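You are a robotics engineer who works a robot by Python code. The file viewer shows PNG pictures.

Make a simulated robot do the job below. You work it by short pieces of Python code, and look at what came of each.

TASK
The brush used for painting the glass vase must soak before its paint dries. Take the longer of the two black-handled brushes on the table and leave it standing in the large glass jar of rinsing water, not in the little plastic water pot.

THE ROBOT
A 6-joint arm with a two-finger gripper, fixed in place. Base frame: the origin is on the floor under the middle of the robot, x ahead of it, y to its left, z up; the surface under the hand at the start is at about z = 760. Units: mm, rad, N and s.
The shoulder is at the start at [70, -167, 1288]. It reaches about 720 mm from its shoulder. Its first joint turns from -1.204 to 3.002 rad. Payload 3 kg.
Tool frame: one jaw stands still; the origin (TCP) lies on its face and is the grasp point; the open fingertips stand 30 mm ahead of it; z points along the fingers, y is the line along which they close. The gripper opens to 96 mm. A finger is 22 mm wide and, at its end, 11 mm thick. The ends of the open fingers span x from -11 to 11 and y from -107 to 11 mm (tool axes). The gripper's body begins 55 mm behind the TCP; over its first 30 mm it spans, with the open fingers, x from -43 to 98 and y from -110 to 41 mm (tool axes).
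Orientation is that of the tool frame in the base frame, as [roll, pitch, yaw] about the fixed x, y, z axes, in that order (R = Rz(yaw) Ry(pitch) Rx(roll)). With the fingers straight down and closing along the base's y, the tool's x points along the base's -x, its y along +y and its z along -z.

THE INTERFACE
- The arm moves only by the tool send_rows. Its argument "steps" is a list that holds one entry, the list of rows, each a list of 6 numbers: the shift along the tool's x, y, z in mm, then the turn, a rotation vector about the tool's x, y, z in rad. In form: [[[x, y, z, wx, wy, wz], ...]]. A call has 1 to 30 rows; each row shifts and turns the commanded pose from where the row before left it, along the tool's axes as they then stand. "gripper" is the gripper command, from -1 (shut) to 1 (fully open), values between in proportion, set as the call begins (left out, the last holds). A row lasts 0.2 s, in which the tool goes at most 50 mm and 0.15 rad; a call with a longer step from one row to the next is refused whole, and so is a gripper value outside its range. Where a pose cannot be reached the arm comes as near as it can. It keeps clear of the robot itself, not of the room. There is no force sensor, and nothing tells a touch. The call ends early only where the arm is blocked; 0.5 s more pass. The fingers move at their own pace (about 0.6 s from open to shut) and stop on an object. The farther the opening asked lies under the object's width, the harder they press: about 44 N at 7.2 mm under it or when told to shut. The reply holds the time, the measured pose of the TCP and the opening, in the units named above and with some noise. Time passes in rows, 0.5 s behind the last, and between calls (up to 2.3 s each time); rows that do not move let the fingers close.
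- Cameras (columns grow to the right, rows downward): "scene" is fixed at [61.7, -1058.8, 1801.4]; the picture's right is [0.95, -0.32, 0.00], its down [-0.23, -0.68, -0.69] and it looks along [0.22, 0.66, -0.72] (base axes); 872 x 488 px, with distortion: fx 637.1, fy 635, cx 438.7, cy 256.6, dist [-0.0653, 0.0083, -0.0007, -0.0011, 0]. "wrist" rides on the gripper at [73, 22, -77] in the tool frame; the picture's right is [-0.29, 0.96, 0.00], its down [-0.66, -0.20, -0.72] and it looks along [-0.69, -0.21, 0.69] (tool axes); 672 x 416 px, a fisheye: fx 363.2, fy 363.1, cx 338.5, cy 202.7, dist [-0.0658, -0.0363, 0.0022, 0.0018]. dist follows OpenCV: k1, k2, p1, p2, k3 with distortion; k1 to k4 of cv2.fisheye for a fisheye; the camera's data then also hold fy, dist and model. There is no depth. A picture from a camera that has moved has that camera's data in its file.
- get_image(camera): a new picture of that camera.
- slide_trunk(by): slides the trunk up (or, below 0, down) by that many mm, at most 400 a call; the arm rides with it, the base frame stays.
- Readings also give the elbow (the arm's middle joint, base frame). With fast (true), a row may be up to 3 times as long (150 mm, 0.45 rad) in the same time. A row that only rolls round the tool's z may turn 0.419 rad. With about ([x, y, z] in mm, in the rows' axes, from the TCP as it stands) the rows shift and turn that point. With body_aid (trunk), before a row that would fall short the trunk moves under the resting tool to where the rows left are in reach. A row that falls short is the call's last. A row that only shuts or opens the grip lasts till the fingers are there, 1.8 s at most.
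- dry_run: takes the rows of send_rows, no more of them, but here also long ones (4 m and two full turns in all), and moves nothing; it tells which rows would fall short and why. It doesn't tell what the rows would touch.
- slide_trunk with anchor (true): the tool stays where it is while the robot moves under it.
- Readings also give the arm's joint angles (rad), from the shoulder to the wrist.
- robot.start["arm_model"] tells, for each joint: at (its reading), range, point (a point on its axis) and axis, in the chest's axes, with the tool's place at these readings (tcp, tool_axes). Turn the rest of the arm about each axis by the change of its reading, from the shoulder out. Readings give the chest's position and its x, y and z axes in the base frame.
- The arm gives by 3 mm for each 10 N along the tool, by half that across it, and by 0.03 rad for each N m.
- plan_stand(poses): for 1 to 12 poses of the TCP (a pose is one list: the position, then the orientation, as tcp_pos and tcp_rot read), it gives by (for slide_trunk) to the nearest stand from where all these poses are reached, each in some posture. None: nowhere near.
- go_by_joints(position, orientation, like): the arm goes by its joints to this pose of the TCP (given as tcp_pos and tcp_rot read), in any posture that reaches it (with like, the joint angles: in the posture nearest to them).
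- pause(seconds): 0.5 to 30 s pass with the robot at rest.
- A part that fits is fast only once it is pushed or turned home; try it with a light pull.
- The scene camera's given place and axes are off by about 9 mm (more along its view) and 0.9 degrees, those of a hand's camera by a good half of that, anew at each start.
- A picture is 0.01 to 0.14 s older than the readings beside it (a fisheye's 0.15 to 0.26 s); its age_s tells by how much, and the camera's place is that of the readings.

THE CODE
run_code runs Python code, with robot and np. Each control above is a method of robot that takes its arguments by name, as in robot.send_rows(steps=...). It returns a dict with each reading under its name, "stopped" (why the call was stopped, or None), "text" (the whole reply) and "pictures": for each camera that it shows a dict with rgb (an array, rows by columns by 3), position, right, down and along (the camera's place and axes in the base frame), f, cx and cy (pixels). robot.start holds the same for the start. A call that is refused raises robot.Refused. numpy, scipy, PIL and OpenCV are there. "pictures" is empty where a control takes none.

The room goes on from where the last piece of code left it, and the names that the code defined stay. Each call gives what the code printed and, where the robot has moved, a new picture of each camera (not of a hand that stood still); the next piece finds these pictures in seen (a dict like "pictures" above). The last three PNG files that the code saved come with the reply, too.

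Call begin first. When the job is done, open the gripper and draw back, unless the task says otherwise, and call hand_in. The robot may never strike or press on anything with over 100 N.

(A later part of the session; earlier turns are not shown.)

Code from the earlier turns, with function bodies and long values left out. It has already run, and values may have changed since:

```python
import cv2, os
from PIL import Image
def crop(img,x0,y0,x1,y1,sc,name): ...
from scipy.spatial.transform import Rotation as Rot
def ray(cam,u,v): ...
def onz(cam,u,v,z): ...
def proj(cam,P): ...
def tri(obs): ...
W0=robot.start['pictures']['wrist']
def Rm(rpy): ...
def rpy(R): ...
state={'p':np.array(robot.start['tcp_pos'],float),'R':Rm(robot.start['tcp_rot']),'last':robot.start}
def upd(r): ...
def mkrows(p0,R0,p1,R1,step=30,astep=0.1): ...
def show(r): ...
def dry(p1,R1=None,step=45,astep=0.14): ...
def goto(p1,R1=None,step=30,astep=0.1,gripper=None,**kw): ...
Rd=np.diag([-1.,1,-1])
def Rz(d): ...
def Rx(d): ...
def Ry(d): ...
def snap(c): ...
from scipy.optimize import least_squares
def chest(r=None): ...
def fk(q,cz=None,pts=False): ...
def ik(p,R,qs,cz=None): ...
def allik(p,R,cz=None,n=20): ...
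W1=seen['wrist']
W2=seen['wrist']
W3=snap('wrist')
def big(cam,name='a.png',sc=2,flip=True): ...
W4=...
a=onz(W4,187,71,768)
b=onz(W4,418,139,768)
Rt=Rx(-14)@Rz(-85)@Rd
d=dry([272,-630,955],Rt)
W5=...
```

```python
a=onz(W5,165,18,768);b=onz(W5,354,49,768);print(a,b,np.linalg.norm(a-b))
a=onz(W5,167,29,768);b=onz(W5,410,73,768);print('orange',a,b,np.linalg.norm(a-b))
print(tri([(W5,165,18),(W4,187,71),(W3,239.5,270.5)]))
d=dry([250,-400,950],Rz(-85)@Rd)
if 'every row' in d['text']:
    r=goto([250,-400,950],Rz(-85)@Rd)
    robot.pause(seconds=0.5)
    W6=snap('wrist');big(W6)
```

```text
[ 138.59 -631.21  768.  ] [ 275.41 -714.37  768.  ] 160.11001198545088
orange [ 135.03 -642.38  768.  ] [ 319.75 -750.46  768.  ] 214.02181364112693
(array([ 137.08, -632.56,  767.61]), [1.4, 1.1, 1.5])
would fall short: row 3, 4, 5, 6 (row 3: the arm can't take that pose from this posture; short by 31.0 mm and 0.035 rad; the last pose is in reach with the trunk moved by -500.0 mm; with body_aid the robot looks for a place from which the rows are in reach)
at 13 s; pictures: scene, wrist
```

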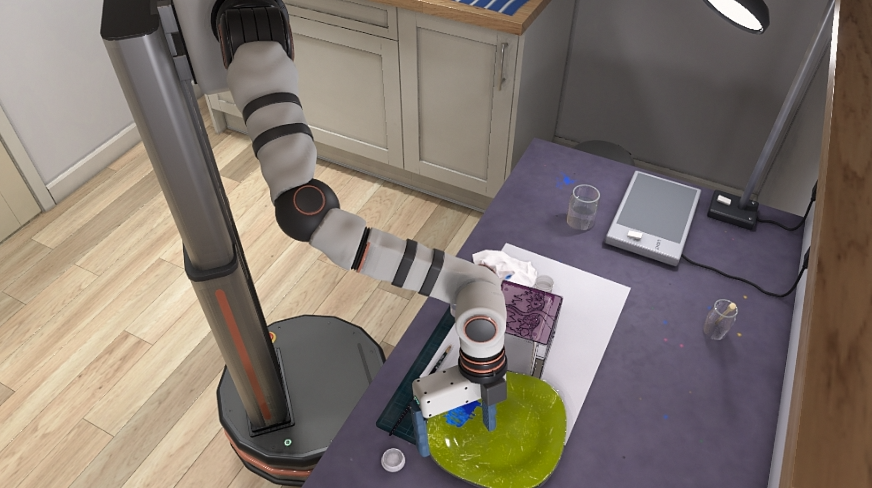

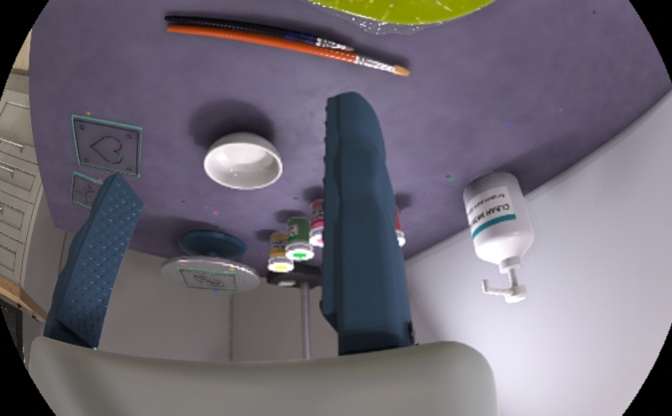

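```python
tipP=np.array([308.7,-362.4,768]);endP=np.array([138.4,-514,768])
ub=(tipP-endP)/np.linalg.norm(tipP-endP);yawb=np.degrees(np.arctan2(ub[1],ub[0]));print(yawb)
g=tipP-ub*135;print(g)
qn=np.array(state['last']['joint angles'])
for cz in (1357,1320,1287):
  for tilt in (0,10,20):
    for z in (795,830,860,900,940):
        R=Rz(yawb)@Ry(-tilt)@Rd
        q,e=ik(np.array([g[0],g[1],z]),R,[-0.4,0.8,0,1.5,0.8,-1.1,-0.7],cz)
        print(cz,tilt,z,q,round(e,1))
print((Rz(yawb)@Ry(-20)@Rd)[:,2])
```

```text
41.67527728548895
[ 207.87 -452.16  768.  ]
1357 0 795 [-0.32  0.64  0.    1.21  0.76 -0.97 -0.98] 0.0
1357 0 830 [-0.48  0.77  0.    1.44  0.83 -1.   -0.84] 0.0
1357 0 860 [-0.62  0.93  0.    1.6   0.91 -0.97 -0.7 ] 0.0
1357 0 900 [-1.02  1.41  0.    1.79  1.09 -0.62 -0.35] 0.0
1357 0 940 [-0.97  1.49  0.    1.79  1.23 -0.72 -0.39] 30.8
1357 10 795 [-0.37  0.72  0.    1.18  1.07 -0.85 -1.17] 0.0
1357 10 830 [-0.54  0.86  0.    1.41  1.12 -0.82 -1.  ] 0.0
1357 10 860 [-0.72  1.03  0.    1.57  1.2  -0.73 -0.85] 0.0
1357 10 900 [-1.15  1.54  0.    1.72  1.46 -0.3  -0.6 ] 6.1
1357 10 940 [-1.15  1.74  0.    1.57  2.33 -0.38 -1.27] 36.5
1357 20 795 [-0.35  0.76  0.    1.06  1.44 -0.81 -1.48] 0.0
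1357 20 830 [-0.55  0.91  0.    1.31  1.51 -0.73 -1.3 ] 0.0
1357 20 860 [-0.74  1.09  0.    1.48  1.62 -0.61 -1.19] 0.0
1357 20 900 [-1.11  1.58  0.    1.57  2.46 -0.3  -1.55] 0.0
1357 20 940 [-1.15  1.69  0.    1.43  2.86 -0.47 -1.85] 27.6
1320 0 795 [-0.49  0.78  0.    1.45  0.83 -1.   -0.83] 0.0
1320 0 830 [-0.66  0.97  0.    1.63  0.93 -0.95 -0.66] 0.0
1320 0 860 [-0.94  1.31  0.    1.77  1.07 -0.71 -0.42] 0.0
1320 0 900 [-0.98  1.49  0.    1.79  1.22 -0.71 -0.38] 28.6
1320 0 940 [-0.84  1.52  0.    1.78  1.38 -0.92 -0.48] 55.4
1320 10 795 [-0.55  0.87  0.    1.42  1.13 -0.82 -0.99] 0.0
1320 10 830 [-0.77  1.09  0.    1.6   1.23 -0.69 -0.81] 0.0
1320 10 860 [-1.15  1.52  0.    1.72  1.43 -0.3  -0.59] 3.5
1320 10 900 [-1.15  1.73  0.    1.58  2.29 -0.37 -1.24] 34.4
1320 10 940 [-1.11  1.79  0.    1.47  2.5  -0.58 -1.41] 61.9
1320 20 795 [-0.56  0.92  0.    1.33  1.51 -0.72 -1.29] 0.0
1320 20 830 [-0.79  1.14  0.    1.51  1.67 -0.57 -1.18] 0.0
1320 20 860 [-1.08  1.52  0.    1.59  2.29 -0.31 -1.43] 0.0
1320 20 900 [-1.15  1.69  0.    1.44  2.86 -0.46 -1.86] 25.4
1320 20 940 [-1.11  1.71  0.    1.33  2.86 -0.67 -1.84] 54.6
1287 0 795 [-0.65  0.96  0.    1.62  0.93 -0.95 -0.67] 0.0
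1287 0 830 [-1.02  1.41  0.    1.79  1.09 -0.62 -0.35] 0.0
1287 0 860 [-1.    1.49  0.    1.79  1.2  -0.67 -0.36] 23.4
1287 0 900 [-0.86  1.52  0.    1.78  1.35 -0.88 -0.46] 51.1
1287 0 940 [-0.72  1.55  0.    1.76  1.49 -1.09 -0.53] 73.7
1287 10 795 [-0.75  1.07  0.    1.6   1.22 -0.71 -0.82] 0.0
1287 10 830 [-1.15  1.54  0.    1.72  1.46 -0.3  -0.6 ] 6.1
1287 10 860 [-1.15  1.71  0.    1.61  2.17 -0.35 -1.15] 29.5
1287 10 900 [-1.15  1.81  0.    1.47  2.56 -0.53 -1.45] 57.2
1287 10 940 [-0.93  1.74  0.    1.44  2.31 -0.82 -1.27] 81.6
1287 20 795 [-0.77  1.13  0.    1.5   1.65 -0.58 -1.18] 0.0
1287 20 830 [-1.11  1.58  0.    1.57  2.46 -0.3  -1.55] 0.0
1287 20 860 [-1.15  1.68  0.    1.45  2.85 -0.43 -1.85] 20.1
1287 20 900 [-1.12  1.71  0.    1.35  2.86 -0.63 -1.84] 49.7
1287 20 940 [-1.06  1.73  0.    1.23  2.86 -0.87 -1.83] 75.4
[ 0.26  0.23 -0.94]
at 13 s; pictures: none, as the robot has not moved
```

```python
for u,v in ((532,110),(405,231),(500,271),(601,187)): print('vase top',onz(W3,u,v,880))
for u,v in ((260,238),(270,205),(290,178),(322,161)): print('plate',onz(W3,u,v,785))
print('pot',onz(W3,385,0,800))
Rg=Rz(yawb)@Rd
d=dry([250,-590,940],Rg)
if 'every row' in d['text']:
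    r=goto([250,-590,940],Rg,gripper=-0.3)
    robot.pause(seconds=0.5)
    W6=snap('wrist');big(W6)
    dry([180,-520,880],Rg)
```

```text
vase top [ 430.2  -330.89  880.  ]
vase top [ 352.27 -429.77  880.  ]
vase top [ 445.46 -504.66  880.  ]
vase top [ 522.36 -403.42  880.  ]
plate [ 197.76 -540.95  785.  ]
plate [ 224.82 -487.43  785.  ]
plate [ 254.29 -452.8   785.  ]
plate [ 288.34 -435.9   785.  ]
pot [ 353.8  -285.78  800.  ]
every row is in reach
t 18.4 pos [250.5, -589.4, 940.5] rot [3.139, 0.003, -2.408] grip 33.9 q [-0.182, 1.107, 0.0, 1.07, 1.244, -1.19, -1.215] elbow [77.2, -401.9, 1234.7] trunk [-935.0, 5.0] stopped None
every row is in reach
at 19 s; pictures: scene, wrist, a.png
```

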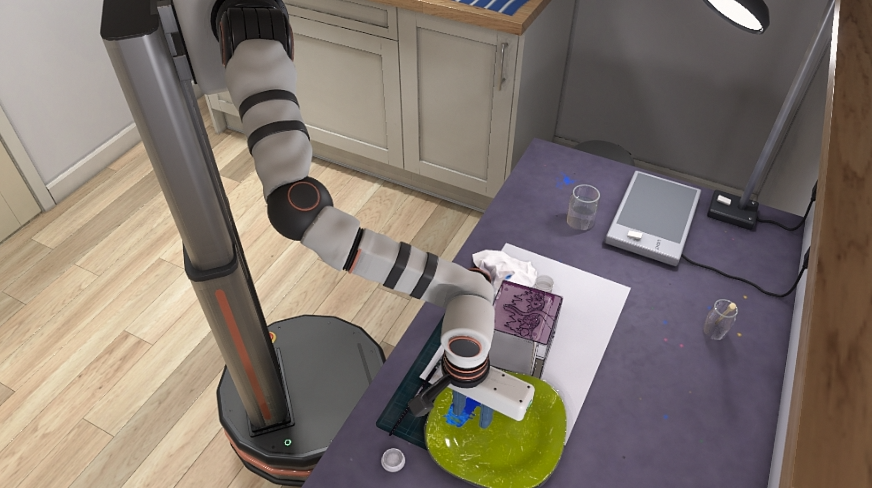

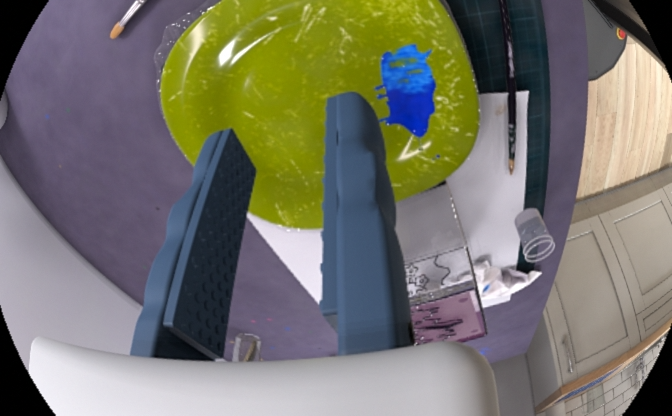

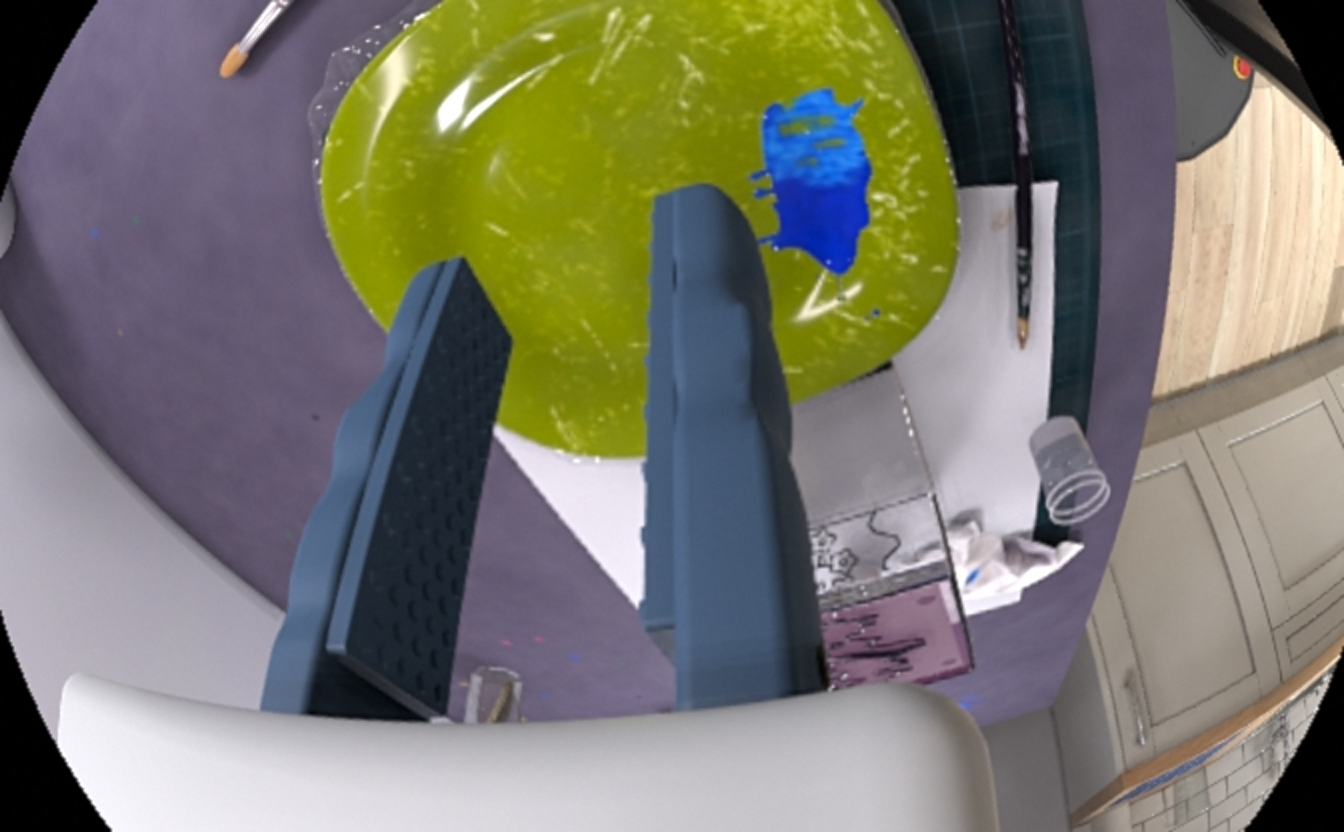

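```python
print(tri([(W3,333.5,80),(W6,511,175)]))
print('paper corner',tri([(W3,252.5,146),(W6,528.5,91)]))
poses={}
def look(name):
    r=robot.pause(seconds=0.5);upd(r)
    c=snap('wrist');c['tcp']=state['p'].copy();c['R']=state['R'].copy();c['grip']=r['grip_width'];poses[name]=c
    return c
nb=np.array([-ub[1],ub[0],0])
p=tipP-ub*225+nb*25;p[2]=880
d=dry(p,Rg)
if 'every row' in d['text']:
    r=goto(p,Rg)
    W7=look('W7');big(W7)
```

```text
(array([ 309.78, -364.38,  765.14]), [1.4, 1.4])
paper corner (array([ 223.54, -420.74,  769.2 ]), [1.4, 1.4])
would fall short: row 3, 4 (row 3: joint 1 at its end (1 is at the shoulder); short by 21.0 mm and 0.0 rad; another posture of the arm reaches the last pose; with body_aid the robot looks for a place from which the rows are in reach)
at 19 s; pictures: scene, wrist
```

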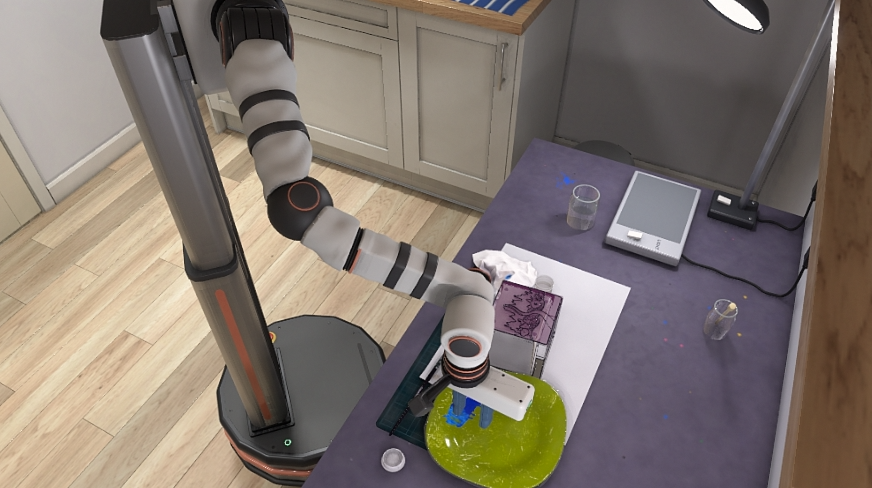

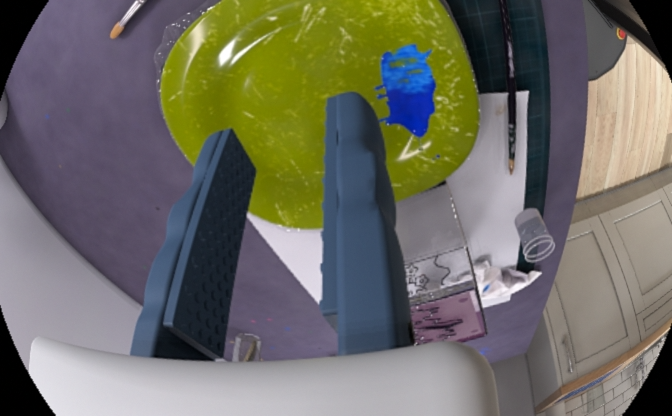

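```python
W6=look('W6')
p=tipP-ub*215-nb*25;p[2]=870
d=dry(p,Rg)
if 'every row' in d['text']:
    r=goto(p,Rg)
    W7=look('W7');big(W7)
```

```text
every row is in reach
t 21.4 pos [165.3, -524.6, 870.2] rot [3.142, 0.0, -2.418] grip 33.9 q [-0.766, 1.134, 0.0, 1.417, 1.279, -0.747, -0.929] elbow [13.9, -403.1, 1259.8] trunk [-935.0, 5.0] stopped None
at 22 s; pictures: scene, wrist, a.png
```

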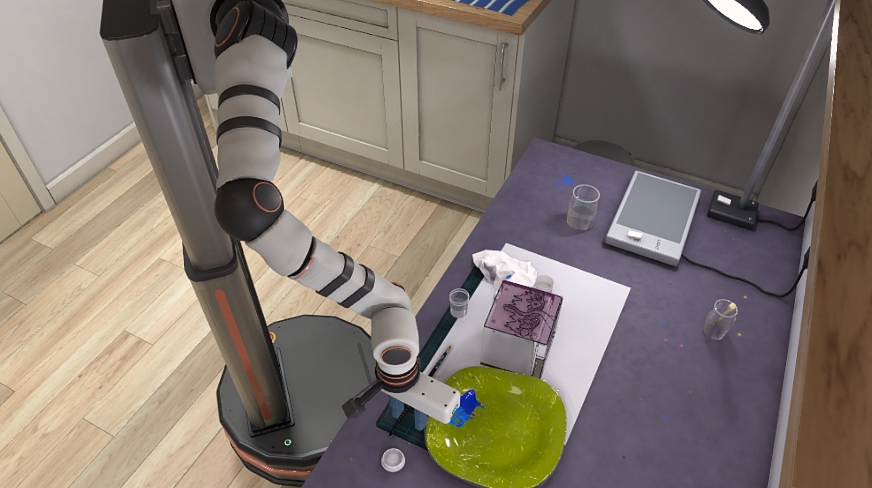

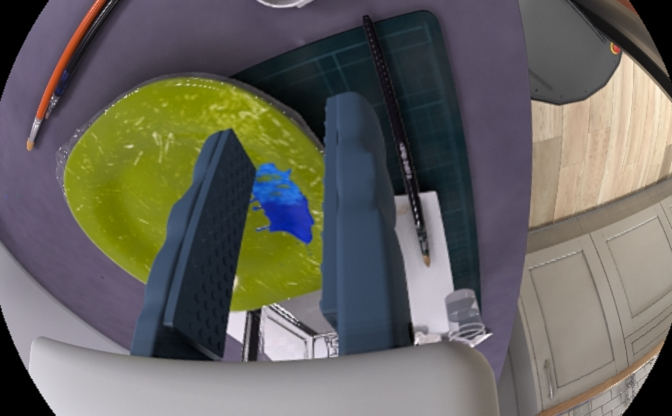

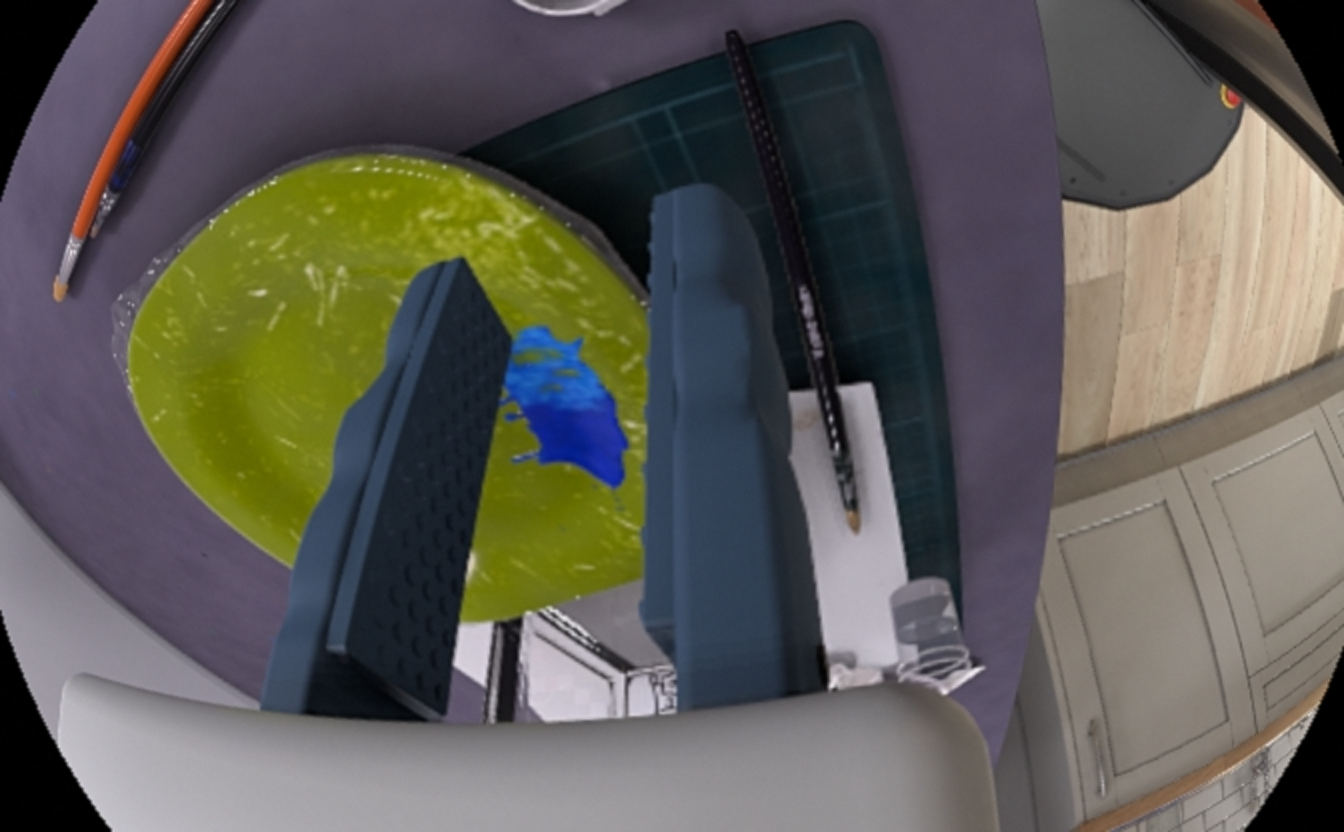

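```python
def tool2w(c,P): return c['tcp']+np.atleast_2d(P)@c['R'].T
print(proj(W7,tool2w(W7,[[11,-33.9,30],[-11,-33.9,30],[11,-96,30],[-11,-96,30],[11,0,30],[-11,0,30]])))
print('tip',tri([(W3,333.5,80),(W6,511,175),(W7,428,267)]))
print('end',tri([(W3,210,216),(W7,365.5,15.5)]))
print('paper corner',tri([(W3,252.5,146),(W6,528.5,91),(W7,436,191)]))
p=tipP-ub*200+nb*20;p[2]=835
d=dry(p,Rg)
if 'every row' in d['text']:
    r=goto(p,Rg)
    W8=look('W8');big(W8)
```

```text
[[240.48 134.61]
 [264.45 175.96]
 [129.57 175.06]
 [154.78 206.42]
 [326.77 109.33]
 [344.83 156.06]]
tip (array([ 310.52, -364.99,  766.44]), [2.6, 0.8, 2.2])
end (array([ 136.7 , -519.69,  763.73]), [1.7, 1.7])
paper corner (array([ 224.22, -420.84,  770.14]), [2.0, 1.1, 1.3])
every row is in reach
t 22.9 pos [146.5, -479.2, 832.3] rot [-3.14, 0.0, -2.418] grip 33.9 q [-0.74, 0.929, 0.0, 1.471, 1.005, -0.771, -0.838] elbow [-15.3, -378.6, 1224.5] trunk [-935.0, 5.0] stopped None
at 23 s; pictures: scene, wrist, a.png
```

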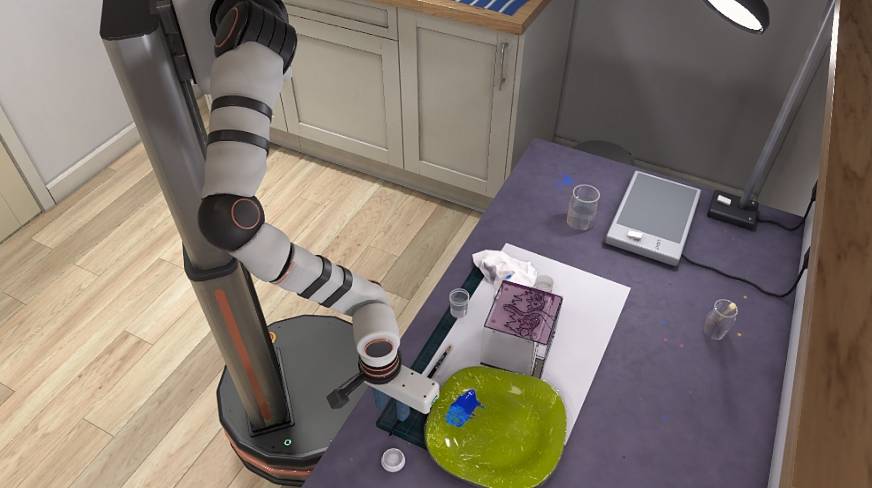

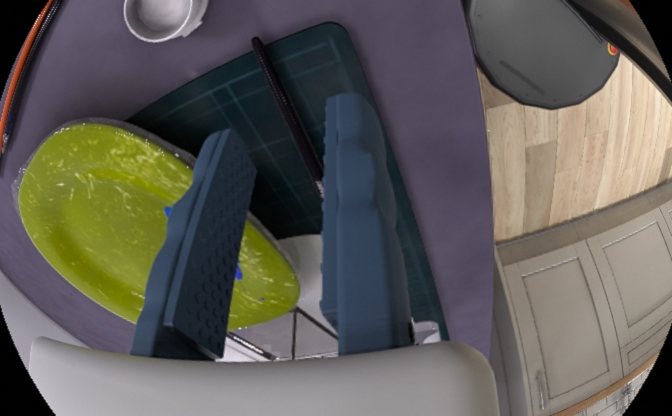

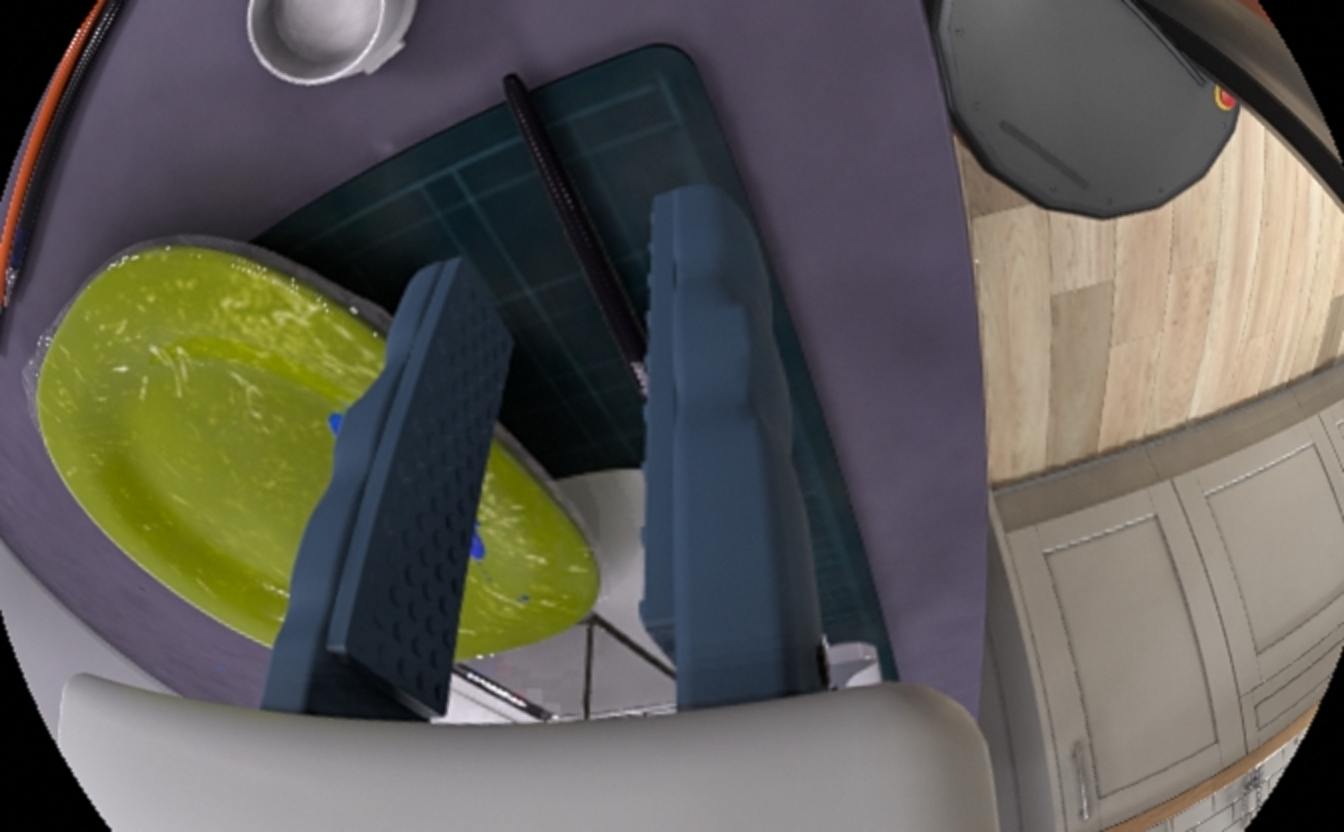

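```python
p=tipP-ub*165-nb*22;p[2]=835
d=dry(p,Rg)
if 'every row' in d['text']:
    r=goto(p,Rg); W9=look('W9');big(W9,'a.png')
p=tipP-ub*150+nb*30;p[2]=850
R10=Rz(yawb-35)@Rd
d=dry(p,R10)
if 'every row' in d['text']:
    r=goto(p,R10); W10=look('W10');big(W10,'b.png')
```

```text
every row is in reach
t 24.3 pos [200.5, -489.8, 835.9] rot [3.14, -0.001, -2.408] grip 33.9 q [-0.464, 0.852, 0.0, 1.335, 0.958, -0.962, -0.946] elbow [19.0, -366.8, 1188.5] trunk [-935.0, 5.0] stopped None
every row is in reach
t 26.7 pos [175.4, -438.7, 850.2] rot [-3.14, 0.001, -3.025] grip 33.9 q [-0.761, 0.925, 0.0, 1.667, 0.848, -0.871, -0.012] elbow [-18.2, -376.3, 1221.8] trunk [-935.0, 5.0] stopped None
at 27 s; pictures: scene, wrist, a.png, b.png
```

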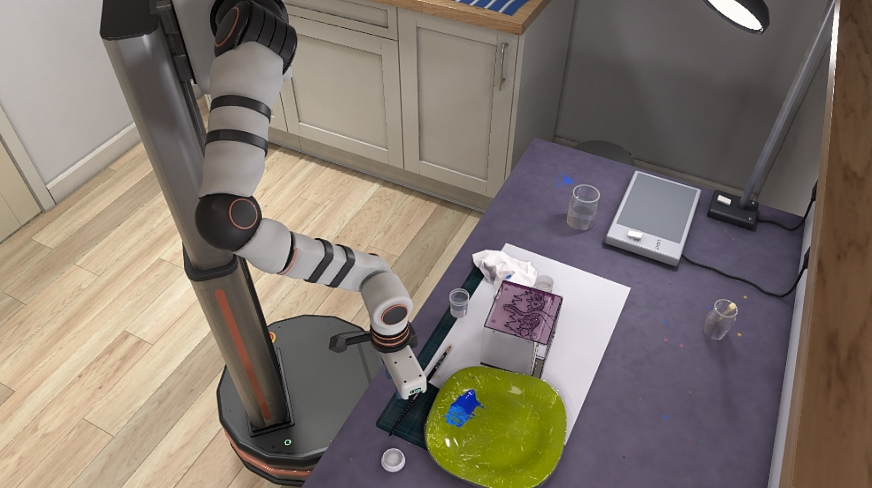

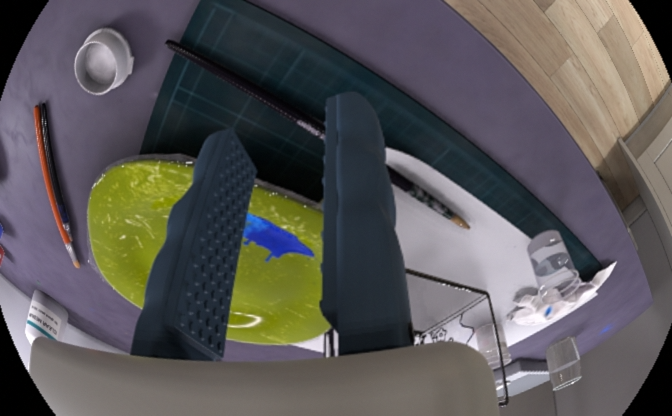

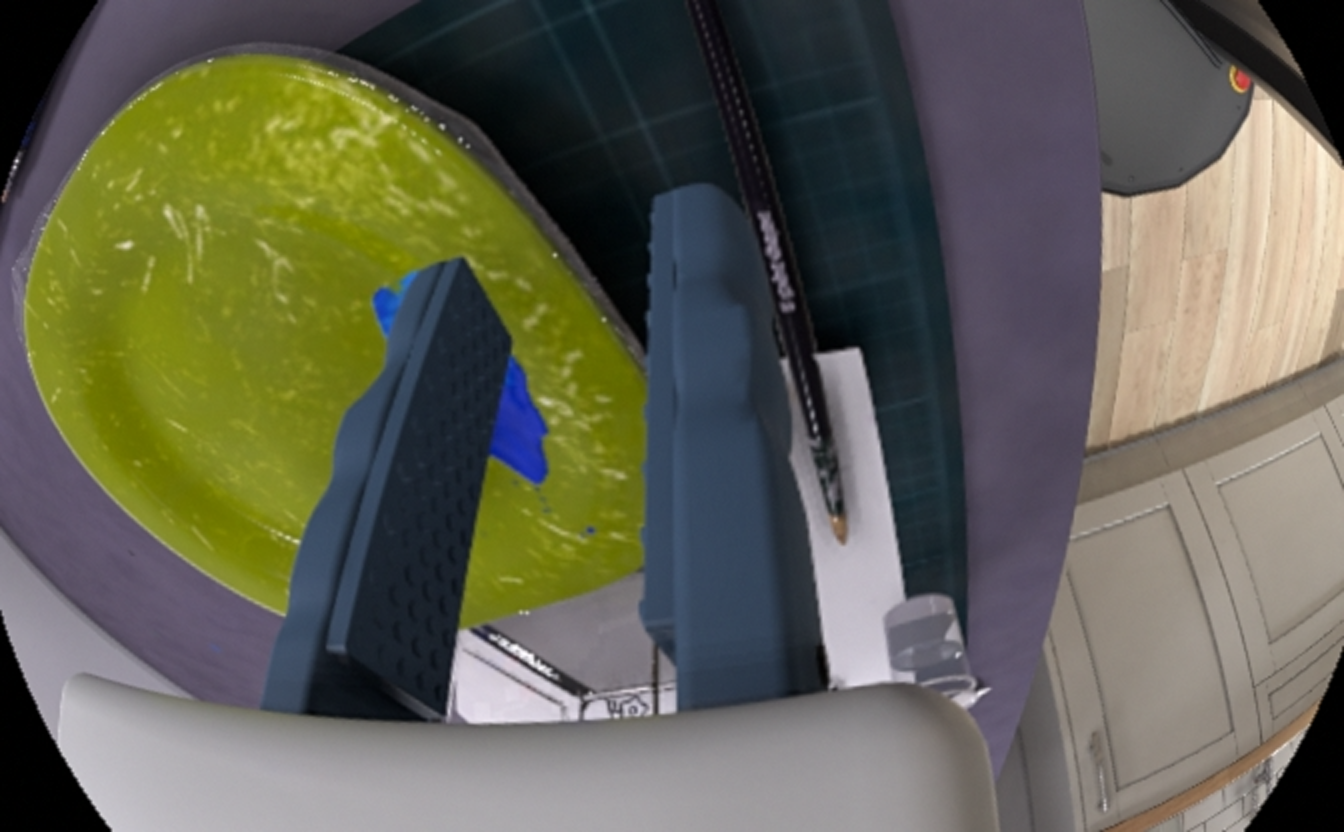

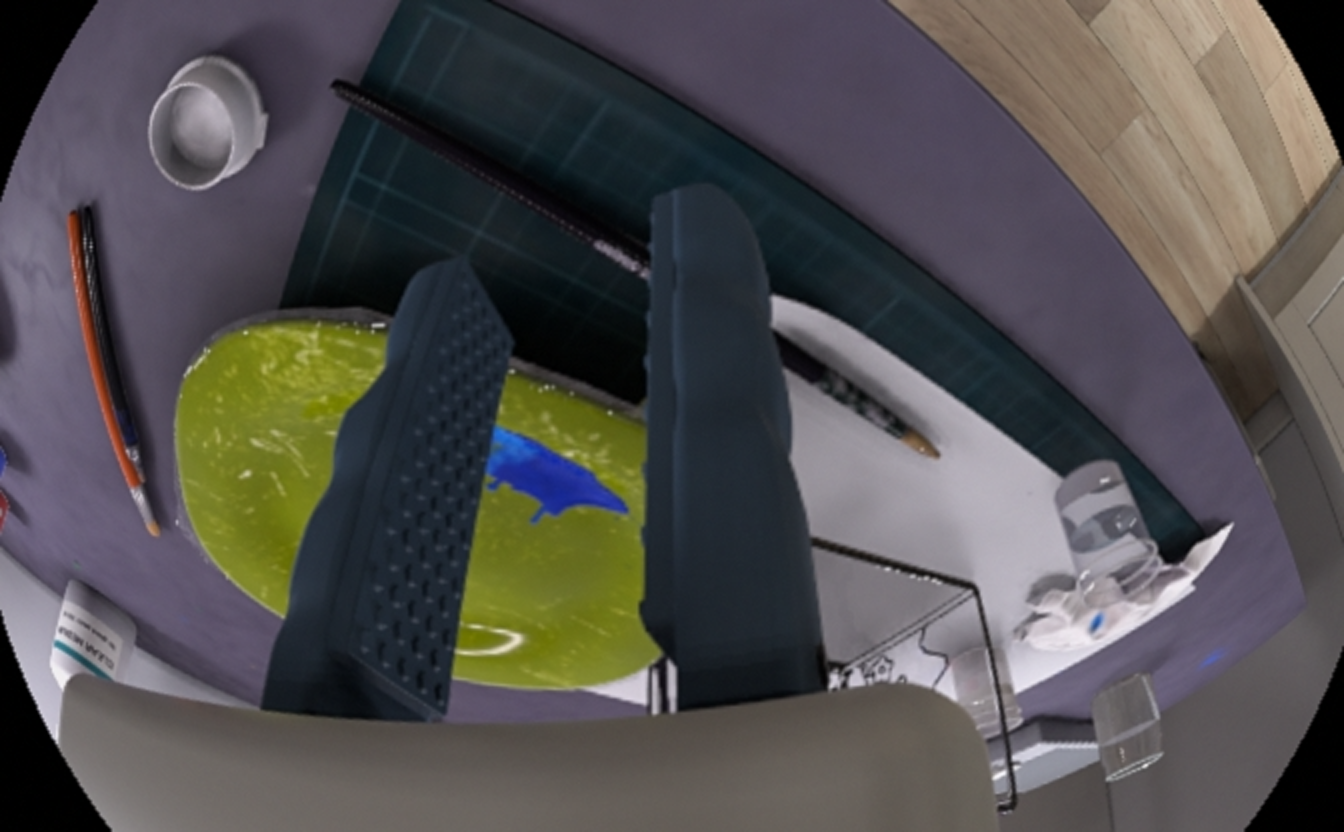

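```python
V=dict(W0=W0,W1=W1,W2=W2,W3=W3,W4=W4,W5=W5,W6=W6,W7=W7,W8=W8,W9=W9,W10=W10)
F=dict(
tip=dict(W3=(667,160),W6=(1022,350),W7=(856,534),W9=(843,545),W10=(940,457)),
end=dict(W3=(420,432),W7=(731,31),W8=(510,75),W10=(332,86)),
pc=dict(W3=(505,291),W6=(1057,182),W7=(872,382),W9=(860,348)),
otip=dict(W4=(836,279),W5=(819,147),W6=(222,76),W7=(58,300),W10=(157,535)),
oend=dict(W3=(480,551),W4=(377,164),W5=(335,58),W10=(73,211)),
bend=dict(W3=(479,542),W4=(374,142),W5=(330,36),W10=(85,206)),
dot=dict(W6=(876,313),W8=(524,599),W9=(590,530)),
pfar=dict(W0=(554,492),W1=(562,414),W2=(552,484),W3=(1317,150)),
pc2=dict(W0=(827,110),W1=(800,62),W2=(820,106)),
splat=dict(W0=(1106,404),W1=(1070,335),W2=(1100,397),W10=(1212,659)),
matc=dict(W7=(855,55),W8=(660,75),W10=(463,22)),
matg=dict(W7=(667,108),W8=(455,167),W10=(358,175)),
estop=dict(W6=(1243,68),W7=(1233,97),W8=(1226,97),W9=(1241,78)),
cloth=dict(W0=(525,108),W1=(550,59),W2=(526,104),W6=(973,577),W10=(1097,622)),
vtop=dict(W0=(162,212),W1=(248,114),W3=(1064,220),W10=(1012,806)),
vbot=dict(W0=(303,73),W3=(936,72),W10=(975,588)),
bluedot=dict(W4=(1031,379),W5=(1015,246),W6=(94,233)),
)
def corr(c,x,dv=None):
    M=np.stack([c['right'],c['down'],c['along']],1)
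    pos=np.array(c['position'])+M@x[:3];M2=M@Rot.from_rotvec(x[3:6]).as_matrix()
    if dv is not None:
        pos=pos+dv[:3];M2=Rot.from_rotvec(dv[3:]).as_matrix()@M2
    o=dict(c);o.update(position=pos,right=M2[:,0],down=M2[:,1],along=M2[:,2]);return o
def h(p): return (p[0]/2-0.25,p[1]/2-0.25)
# nominal camera in tool frame
Ms=[];Ps=[]
for c in poses.values():
    Ms.append(c['R'].T@np.stack([c['right'],c['down'],c['along']],1));Ps.append(c['R'].T@(c['position']-c['tcp']))
print(np.array(Ps));Mt=np.mean(Ms,0);Pt=np.mean(Ps,0);print(Mt)
CT=dict(W7);CT.update(position=Pt,right=Mt[:,0],down=Mt[:,1],along=Mt[:,2])
FF=[([11,-33.9,30],(463,257)),([-11,-33.9,30],(512,343)),([11,-96,30],(239,347)),([-11,-96,30],(287,407))]
def BA(usef=True):
    names=list(F);vn=list(V)
    X0=np.array([tri([(V[k],*h(p)) for k,p in F[n].items()])[0] for n in names])
    def res(z):
        x=z[:6];X=z[6:6+3*len(names)].reshape(-1,3);D=z[6+3*len(names):].reshape(-1,6)
        C={k:corr(V[k],x,D[i]) for i,k in enumerate(vn)}
        r=[]
        for i,n in enumerate(names):
            for k,p in F[n].items(): r+=list((proj(C[k],X[i])[0]-h(p))/0.8)
        if usef:
            ct=corr(CT,x)
            for P,p in FF: r+=list((proj(ct,P)[0]-h(p))/1.5)
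        r+=list(x[:3]/4)+list(x[3:]/0.008)+list((D[:,:3]/0.5).ravel())+list((D[:,3:]/0.002).ravel())
        return np.array(r)
    z0=np.r_[np.zeros(6),X0.ravel(),np.zeros(6*len(vn))]
    s=least_squares(res,z0,loss='soft_l1',x_scale='jac',max_nfev=40)
    z=s.x;print('x',z[:3],np.degrees(z[3:6]),'rms',np.sqrt(np.mean(s.fun**2)),'max',np.abs(s.fun).max())
    X=dict(zip(names,z[6:6+3*len(names)].reshape(-1,3)))
    for n in names: print(n,X[n])
    ct=corr(CT,z[:6])
    for P,p in FF: print(proj(ct,P)[0]-h(p))
    return z[:6],X,dict(zip(vn,z[6+3*len(names):].reshape(-1,6)))
xa,Xa,Da=BA(False)
xb,Xb,Db=BA(True)
```

```text
[[ 72.54  21.76 -78.26]
 [ 73.06  23.06 -77.44]
 [ 74.25  22.77 -77.74]
 [ 72.23  23.43 -78.19]
 [ 71.41  21.99 -77.91]]
[[-0.29 -0.66 -0.69]
 [ 0.96 -0.2  -0.21]
 [-0.   -0.72  0.69]]
x [-0.08  2.03  7.81] [0.13 0.48 0.28] rms 1.143812328650516 max 12.165611016945945
tip [ 311.23 -366.63  768.26]
end [ 142.48 -517.99  765.21]
pc [ 227.34 -420.86  771.44]
otip [ 321.27 -759.35  765.13]
oend [ 134.83 -651.9   761.33]
bend [ 137.52 -641.18  760.99]
dot [ 320.21 -460.89  781.75]
pfar [ 729.14 -339.45  762.76]
pc2 [ 533.21 -127.99  747.53]
splat [764.79  31.52 758.81]
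matc [ 138.82 -485.38  748.19]
matg [ 170.63 -522.98  761.99]
estop [-59.97 119.58 303.95]
cloth [ 483.65 -243.35  778.16]
vtop [ 426.53 -333.23  882.76]
vbot [ 426.65 -333.13  765.22]
bluedot [ 437.03 -856.94  757.21]
[ 2.03 -3.61]
[ 2.92 -2.33]
[ 0.02 -3.71]
[ 2.14 -0.72]
x [0.48 0.86 8.73] [0.12 0.42 0.26] rms 1.1373634845043554 max 12.184537368962935
tip [ 311.28 -366.36  766.67]
end [ 142.35 -517.71  763.62]
pc [ 227.29 -420.59  769.84]
otip [ 321.3  -759.55  763.62]
oend [ 134.67 -652.12  759.55]
bend [ 137.37 -641.38  759.2 ]
dot [ 320.14 -460.7   780.29]
pfar [ 729.53 -339.58  760.88]
pc2 [ 533.18 -127.79  746.11]
splat [765.01  31.65 757.01]
matc [ 138.71 -485.08  746.51]
matg [ 170.52 -522.72  760.41]
estop [-59.7  120.66 300.78]
cloth [ 483.69 -243.15  776.55]
vtop [ 426.55 -332.97  881.32]
vbot [ 426.68 -332.95  763.7 ]
bluedot [ 436.8  -856.76  756.04]
[ 0.1  -0.92]
[1.39 0.44]
[-1.66 -1.28]
[0.69 1.69]
at 27 s; pictures: none, as the robot has not moved
```

```python
for n in F:
    print(n,{k:np.round(proj(corr(V[k],xb,Db[k]),Xb[n])[0]-h(p),1).tolist() for k,p in F[n].items()})
for k in Db: print(k,Db[k][:3],Db[k][3:]*1000)
rs=[robot.get_image(camera='wrist') for i in range(8)]
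print(rs[0].keys())
print(np.array([r['pictures']['wrist']['position'] for r in rs]))
print(np.array([r['pictures']['wrist']['along'] for r in rs])*1000)
print([r.get('tcp_pos') for r in rs],[r.get('time') for r in rs])
```

```text
tip {'W3': [0.3, 0.1], 'W6': [-0.1, 0.1], 'W7': [0.8, 0.1], 'W9': [0.0, -0.5], 'W10': [-0.2, 0.3]}
end {'W3': [-0.2, 0.5], 'W7': [0.1, 0.6], 'W8': [-0.6, -0.4], 'W10': [0.6, -0.2]}
pc {'W3': [-0.1, -0.2], 'W6': [0.2, -0.0], 'W7': [0.0, 0.2], 'W9': [-0.2, -0.1]}
otip {'W4': [0.1, 0.2], 'W5': [0.1, -0.0], 'W6': [0.7, 0.1], 'W7': [-0.5, -0.8], 'W10': [0.1, 0.6]}
oend {'W3': [0.3, -0.4], 'W4': [0.0, 0.1], 'W5': [-0.1, -0.3], 'W10': [-0.6, 0.0]}
bend {'W3': [0.1, -0.2], 'W4': [-0.3, 0.2], 'W5': [-0.0, 0.3], 'W10': [0.7, 0.1]}
dot {'W6': [-0.0, -0.2], 'W8': [0.3, -0.1], 'W9': [-0.2, 0.2]}
pfar {'W0': [-0.2, 0.1], 'W1': [-0.0, 0.1], 'W2': [0.3, -0.3], 'W3': [0.1, 0.0]}
pc2 {'W0': [0.1, -0.1], 'W1': [0.1, -0.0], 'W2': [-0.2, 0.2]}
splat {'W0': [0.6, -0.1], 'W1': [-0.1, 0.0], 'W2': [-0.1, -0.2], 'W10': [-0.7, 0.3]}
matc {'W7': [-9.7, -0.1], 'W8': [0.5, 3.9], 'W10': [-0.4, -4.3]}
matg {'W7': [-0.0, -0.2], 'W8': [-0.2, 0.5], 'W10': [0.1, -0.5]}
estop {'W6': [-0.2, -0.5], 'W7': [-0.4, -0.1], 'W8': [0.3, -0.0], 'W9': [0.2, 0.6]}
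cloth {'W0': [0.4, -0.0], 'W1': [-0.1, -1.5], 'W2': [-0.2, 0.4], 'W6': [-0.3, -0.1], 'W10': [-0.1, 0.4]}
vtop {'W0': [-1.4, 0.7], 'W1': [1.1, 1.4], 'W3': [-0.9, -0.1], 'W10': [0.8, -0.7]}
vbot {'W0': [-0.0, -0.7], 'W3': [0.3, -0.1], 'W10': [-0.3, 0.2]}
bluedot {'W4': [0.0, 0.0], 'W5': [0.2, 0.3], 'W6': [0.4, -0.2]}
W0 [-0.18  0.03  0.41] [-0.03  0.47  0.36]
W1 [ 0.18  0.15 -0.06] [ 0.79 -0.22  0.87]
W2 [ 0.09 -0.18 -0.05] [-0.9   0.17  0.09]
W3 [-0.11  0.02 -0.19] [ 0.72 -0.11  0.09]
W4 [-0.08 -0.13  0.14] [-0.98  0.49  0.05]
W5 [ 0.03 -0.01  0.1 ] [-0.52 -0.3   0.1 ]
W6 [-0.13  0.15 -0.36] [0.08 2.07 0.66]
W7 [ 0.09 -0.34 -0.07] [-1.35 -0.49 -0.75]
W8 [1.81 0.18 0.48] [ 0.95 -1.54  0.53]
W9 [ 0.06 -0.22 -0.1 ] [ 0.08  0.05 -1.1 ]
W10 [-0.98  0.36 -0.18] [ 0.39  0.47 -1.24]
dict_keys(['stopped', 'text', 'taken', 'pictures'])
[[ 101.5 -425.1  928.1]
 [ 101.5 -425.1  928.1]
 [ 101.5 -425.1  928.1]
 [ 101.5 -425.1  928.1]
 [ 101.5 -425.1  928.1]
 [ 101.5 -425.1  928.1]
 [ 101.5 -425.1  928.1]
 [ 101.5 -425.1  928.1]]
[[ 712.  -132.2 -689.6]
 [ 712.  -132.2 -689.6]
 [ 712.  -132.2 -689.6]
 [ 712.  -132.2 -689.6]
 [ 712.  -132.2 -689.6]
 [ 712.  -132.2 -689.6]
 [ 712.  -132.2 -689.6]
 [ 712.  -132.2 -689.6]]
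[None, None, None, None, None, None, None, None] [None, None, None, None, None, None, None, None]
at 27 s; pictures: none, as the robot has not moved
```

```python
del F['matc']['W7']
xb,Xb,Db=BA(True)
C={k:corr(V[k],xb,Db[k]) for k in V}
tipP=Xb['tip'];endP=Xb['end'];ub=(tipP-endP);Lb=np.linalg.norm(ub);ub[2]=0;ub/=np.linalg.norm(ub);nb=np.array([-ub[1],ub[0],0]);yawb=np.degrees(np.arctan2(ub[1],ub[0]));print(Lb,yawb)
def ortho(c,z,s0=-20,s1=250,n0=-60,n1=50,res=0.25):
    s,n=np.meshgrid(np.arange(s0,s1,res),np.arange(n1,n0,-res))
    P=endP[None,None]+s[...,None]*ub+n[...,None]*nb;P[...,2]=z
    uv=proj(c,P.reshape(-1,3)).reshape(*s.shape,2).astype(np.float32)
    return cv2.remap(c['rgb'],uv[...,0],uv[...,1],cv2.INTER_CUBIC)
def gam(im,g=0.55): return (255*(im/255.)**g).astype(np.uint8)
ims=[]
for k in ('W7','W9','W10'):
    im=gam(ortho(C[k],765))
    for s in range(0,250,20): cv2.line(im,(int((s+20)*4),0),(int((s+20)*4),12),(255,0,0),1);cv2.putText(im,str(s),(int((s+20)*4),25),0,0.4,(255,0,0))
    im[200,::6]=(255,255,0)
    ims.append(im)
Image.fromarray(np.vstack(ims)).save('a.png')
```

```text
x [0.49 0.87 8.68] [0.12 0.42 0.27] rms 0.7631049934012919 max 7.026710856592402
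tip [ 311.28 -366.31  766.74]
end [ 142.35 -517.68  763.78]
pc [ 227.26 -420.53  769.9 ]
otip [ 321.33 -759.55  763.58]
oend [ 134.69 -652.07  759.58]
bend [ 137.39 -641.33  759.23]
dot [ 320.08 -460.75  780.32]
pfar [ 729.44 -339.53  760.98]
pc2 [ 533.12 -127.78  746.24]
splat [764.89  31.61 757.14]
matc [ 138.78 -485.87  742.71]
matg [ 170.51 -522.69  760.52]
estop [-59.44 119.68 301.73]
cloth [ 483.65 -243.12  776.63]
vtop [ 426.53 -332.93  881.38]
vbot [ 426.66 -332.9   763.79]
bluedot [ 436.87 -856.85  755.97]
[ 0.11 -0.9 ]
[1.39 0.44]
[-1.61 -1.27]
[0.72 1.69]
226.84388134622176 41.86267577935341
at 27 s; pictures: a.png
```

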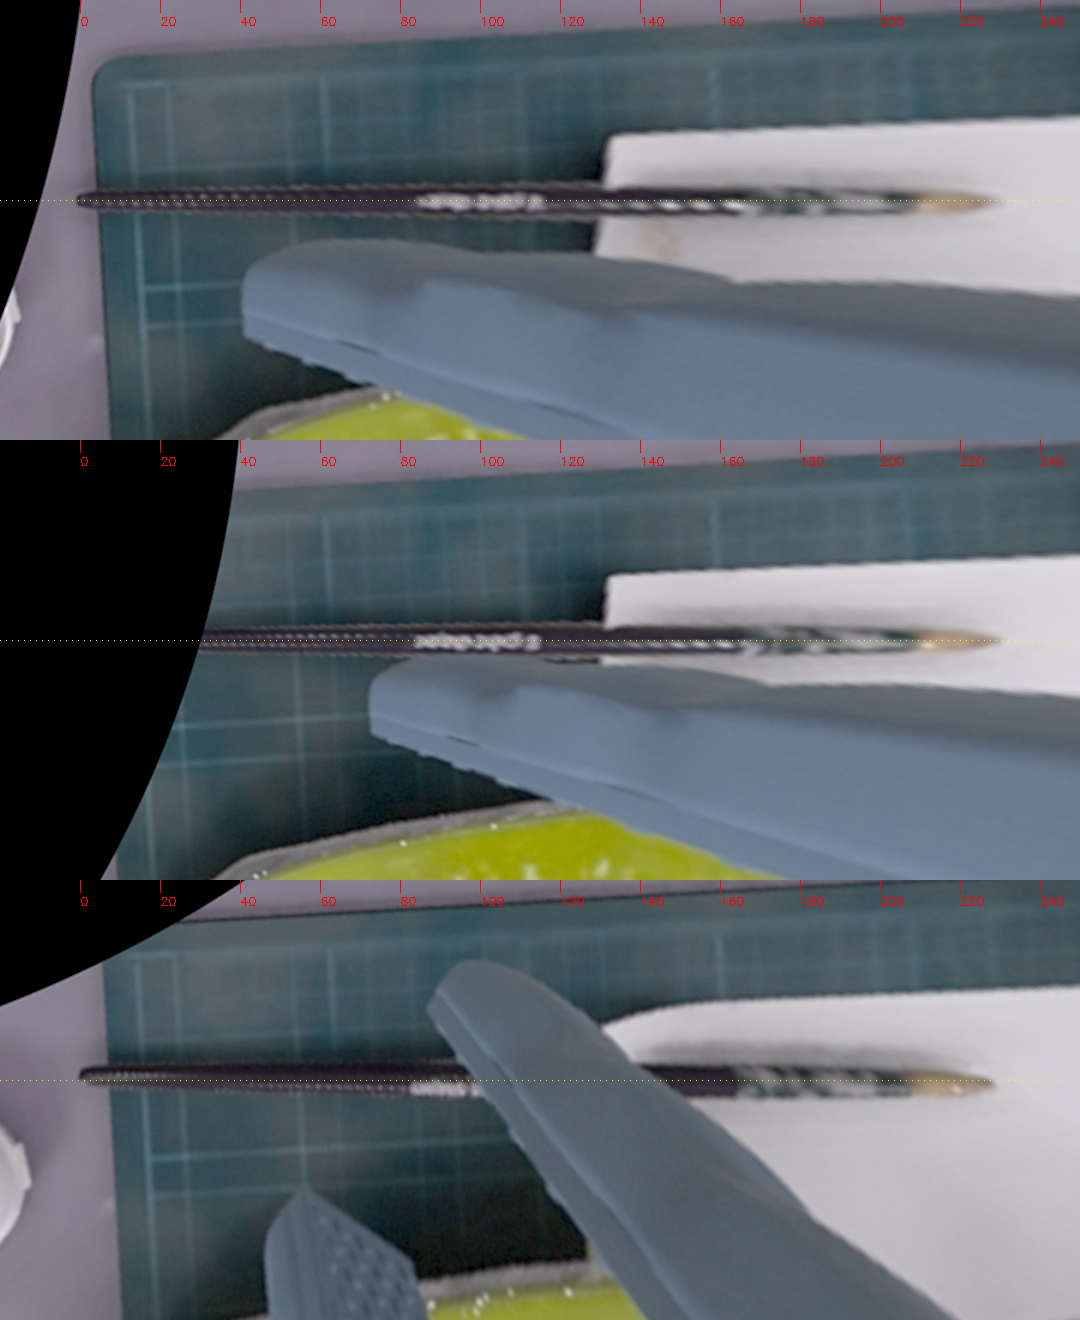

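```python
def gray(im): return cv2.cvtColor(im,cv2.COLOR_RGB2GRAY).astype(np.float32)
def hp(g): return cv2.GaussianBlur(g,(0,0),1.5)-cv2.GaussianBlur(g,(0,0),8)
for a,b,box in (('W7','W10',(12,70,8,28)),('W7','W10',(10,40,-38,-10)),('W8','W10',(10,40,-38,-10)),('W9','W10',(50,85,8,28)),('W7','W9',(50,120,8,28)),('W7','W8',(10,36,-38,-10))):
    sc=[]
    for z in np.arange(752,770,0.5):
        A=hp(gray(ortho(C[a],z,*box)));B=hp(gray(ortho(C[b],z,*box)))
        sc.append((np.corrcoef(A.ravel(),B.ravel())[0,1],z))
    print(a,b,box,max(sc))
def meas(n=4):
    rs=[robot.pause(seconds=0.5) for i in range(n)]
    P=np.array([r['tcp_pos'] for r in rs]);Rs=Rot.from_matrix([Rm(r['tcp_rot']) for r in rs])
    state['p']=P.mean(0);state['R']=Rs.mean().as_matrix();state['last']=rs[-1]
    return state['p'],P.std(0)
Rg=Rz(yawb)@Rd
sg=88
G=endP+ub*sg+nb*7.5
p=G.copy();p[2]=835
meas(3)
r=goto(p,Rg,gripper=20/48-1)
print(meas(4))
p[2]=806
r=goto(p,Rg,step=10)
print(meas(4),p,np.degrees(Rot.from_matrix(state['R']@Rg.T).as_rotvec()))
def look2(name,n=3):
    meas(n);c=snap('wrist')
    c['tcp']=state['p'].copy();c['R']=state['R'].copy();c['grip']=state['last']['grip_width']
    M=c['R']@Mt0;c.update(position=c['tcp']+c['R']@Pt0,right=M[:,0],down=M[:,1],along=M[:,2])
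    poses[name]=c
    return corr(c,xb)
U_,_,V_=np.linalg.svd(Mt);Mt0=U_@V_;Pt0=np.array([73,22,-77.])
c=look2('H1',4)
im=cv2.resize(gam(c['rgb'],0.7),None,fx=2,fy=2,interpolation=cv2.INTER_CUBIC)
for s in range(0,230,10):
    P=endP+(tipP-endP)*s/Lb
    u,v=proj(c,P)[0];cv2.circle(im,(int(u*2+.5),int(v*2+.5)),2,(255,255,0),-1)
Image.fromarray(im).save('a.png')
```

```text
W7 W10 (12, 70, 8, 28) (np.float64(0.9292272364364436), np.float64(761.5))
W7 W10 (10, 40, -38, -10) (np.float64(0.9144289036378771), np.float64(761.0))
W8 W10 (10, 40, -38, -10) (np.float64(0.7738605172519346), np.float64(762.0))
W9 W10 (50, 85, 8, 28) (np.float64(0.9514856702598837), np.float64(761.0))
W7 W9 (50, 120, 8, 28) (np.float64(0.9382591566122972), np.float64(761.5))
W7 W8 (10, 36, -38, -10) (np.float64(0.8975160454742688), np.float64(762.0))
t 30.6 pos [203.9, -454.5, 835.1] rot [3.139, 0.003, -2.414] grip 19.5 q [-0.518, 0.806, 0.0, 1.471, 0.853, -0.986, -0.815] elbow [2.8, -356.3, 1183.2] trunk [-935.0, 5.0] stopped None
(array([ 203.8 , -454.58,  835.15]), array([0.  , 0.04, 0.05]))
t 33.6 pos [202.5, -452.9, 805.4] rot [3.139, -0.004, -2.408] grip 19.5 q [-0.394, 0.686, 0.0, 1.304, 0.777, -0.983, -0.934] elbow [21.1, -333.7, 1158.3] trunk [-935.0, 5.0] stopped None
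(array([ 202.32, -452.98,  805.6 ]), array([0.04, 0.04, 0.  ])) [ 202.88 -453.37  806.  ] [-0.13  0.19  0.17]
at 38 s; pictures: scene, wrist, a.png
```

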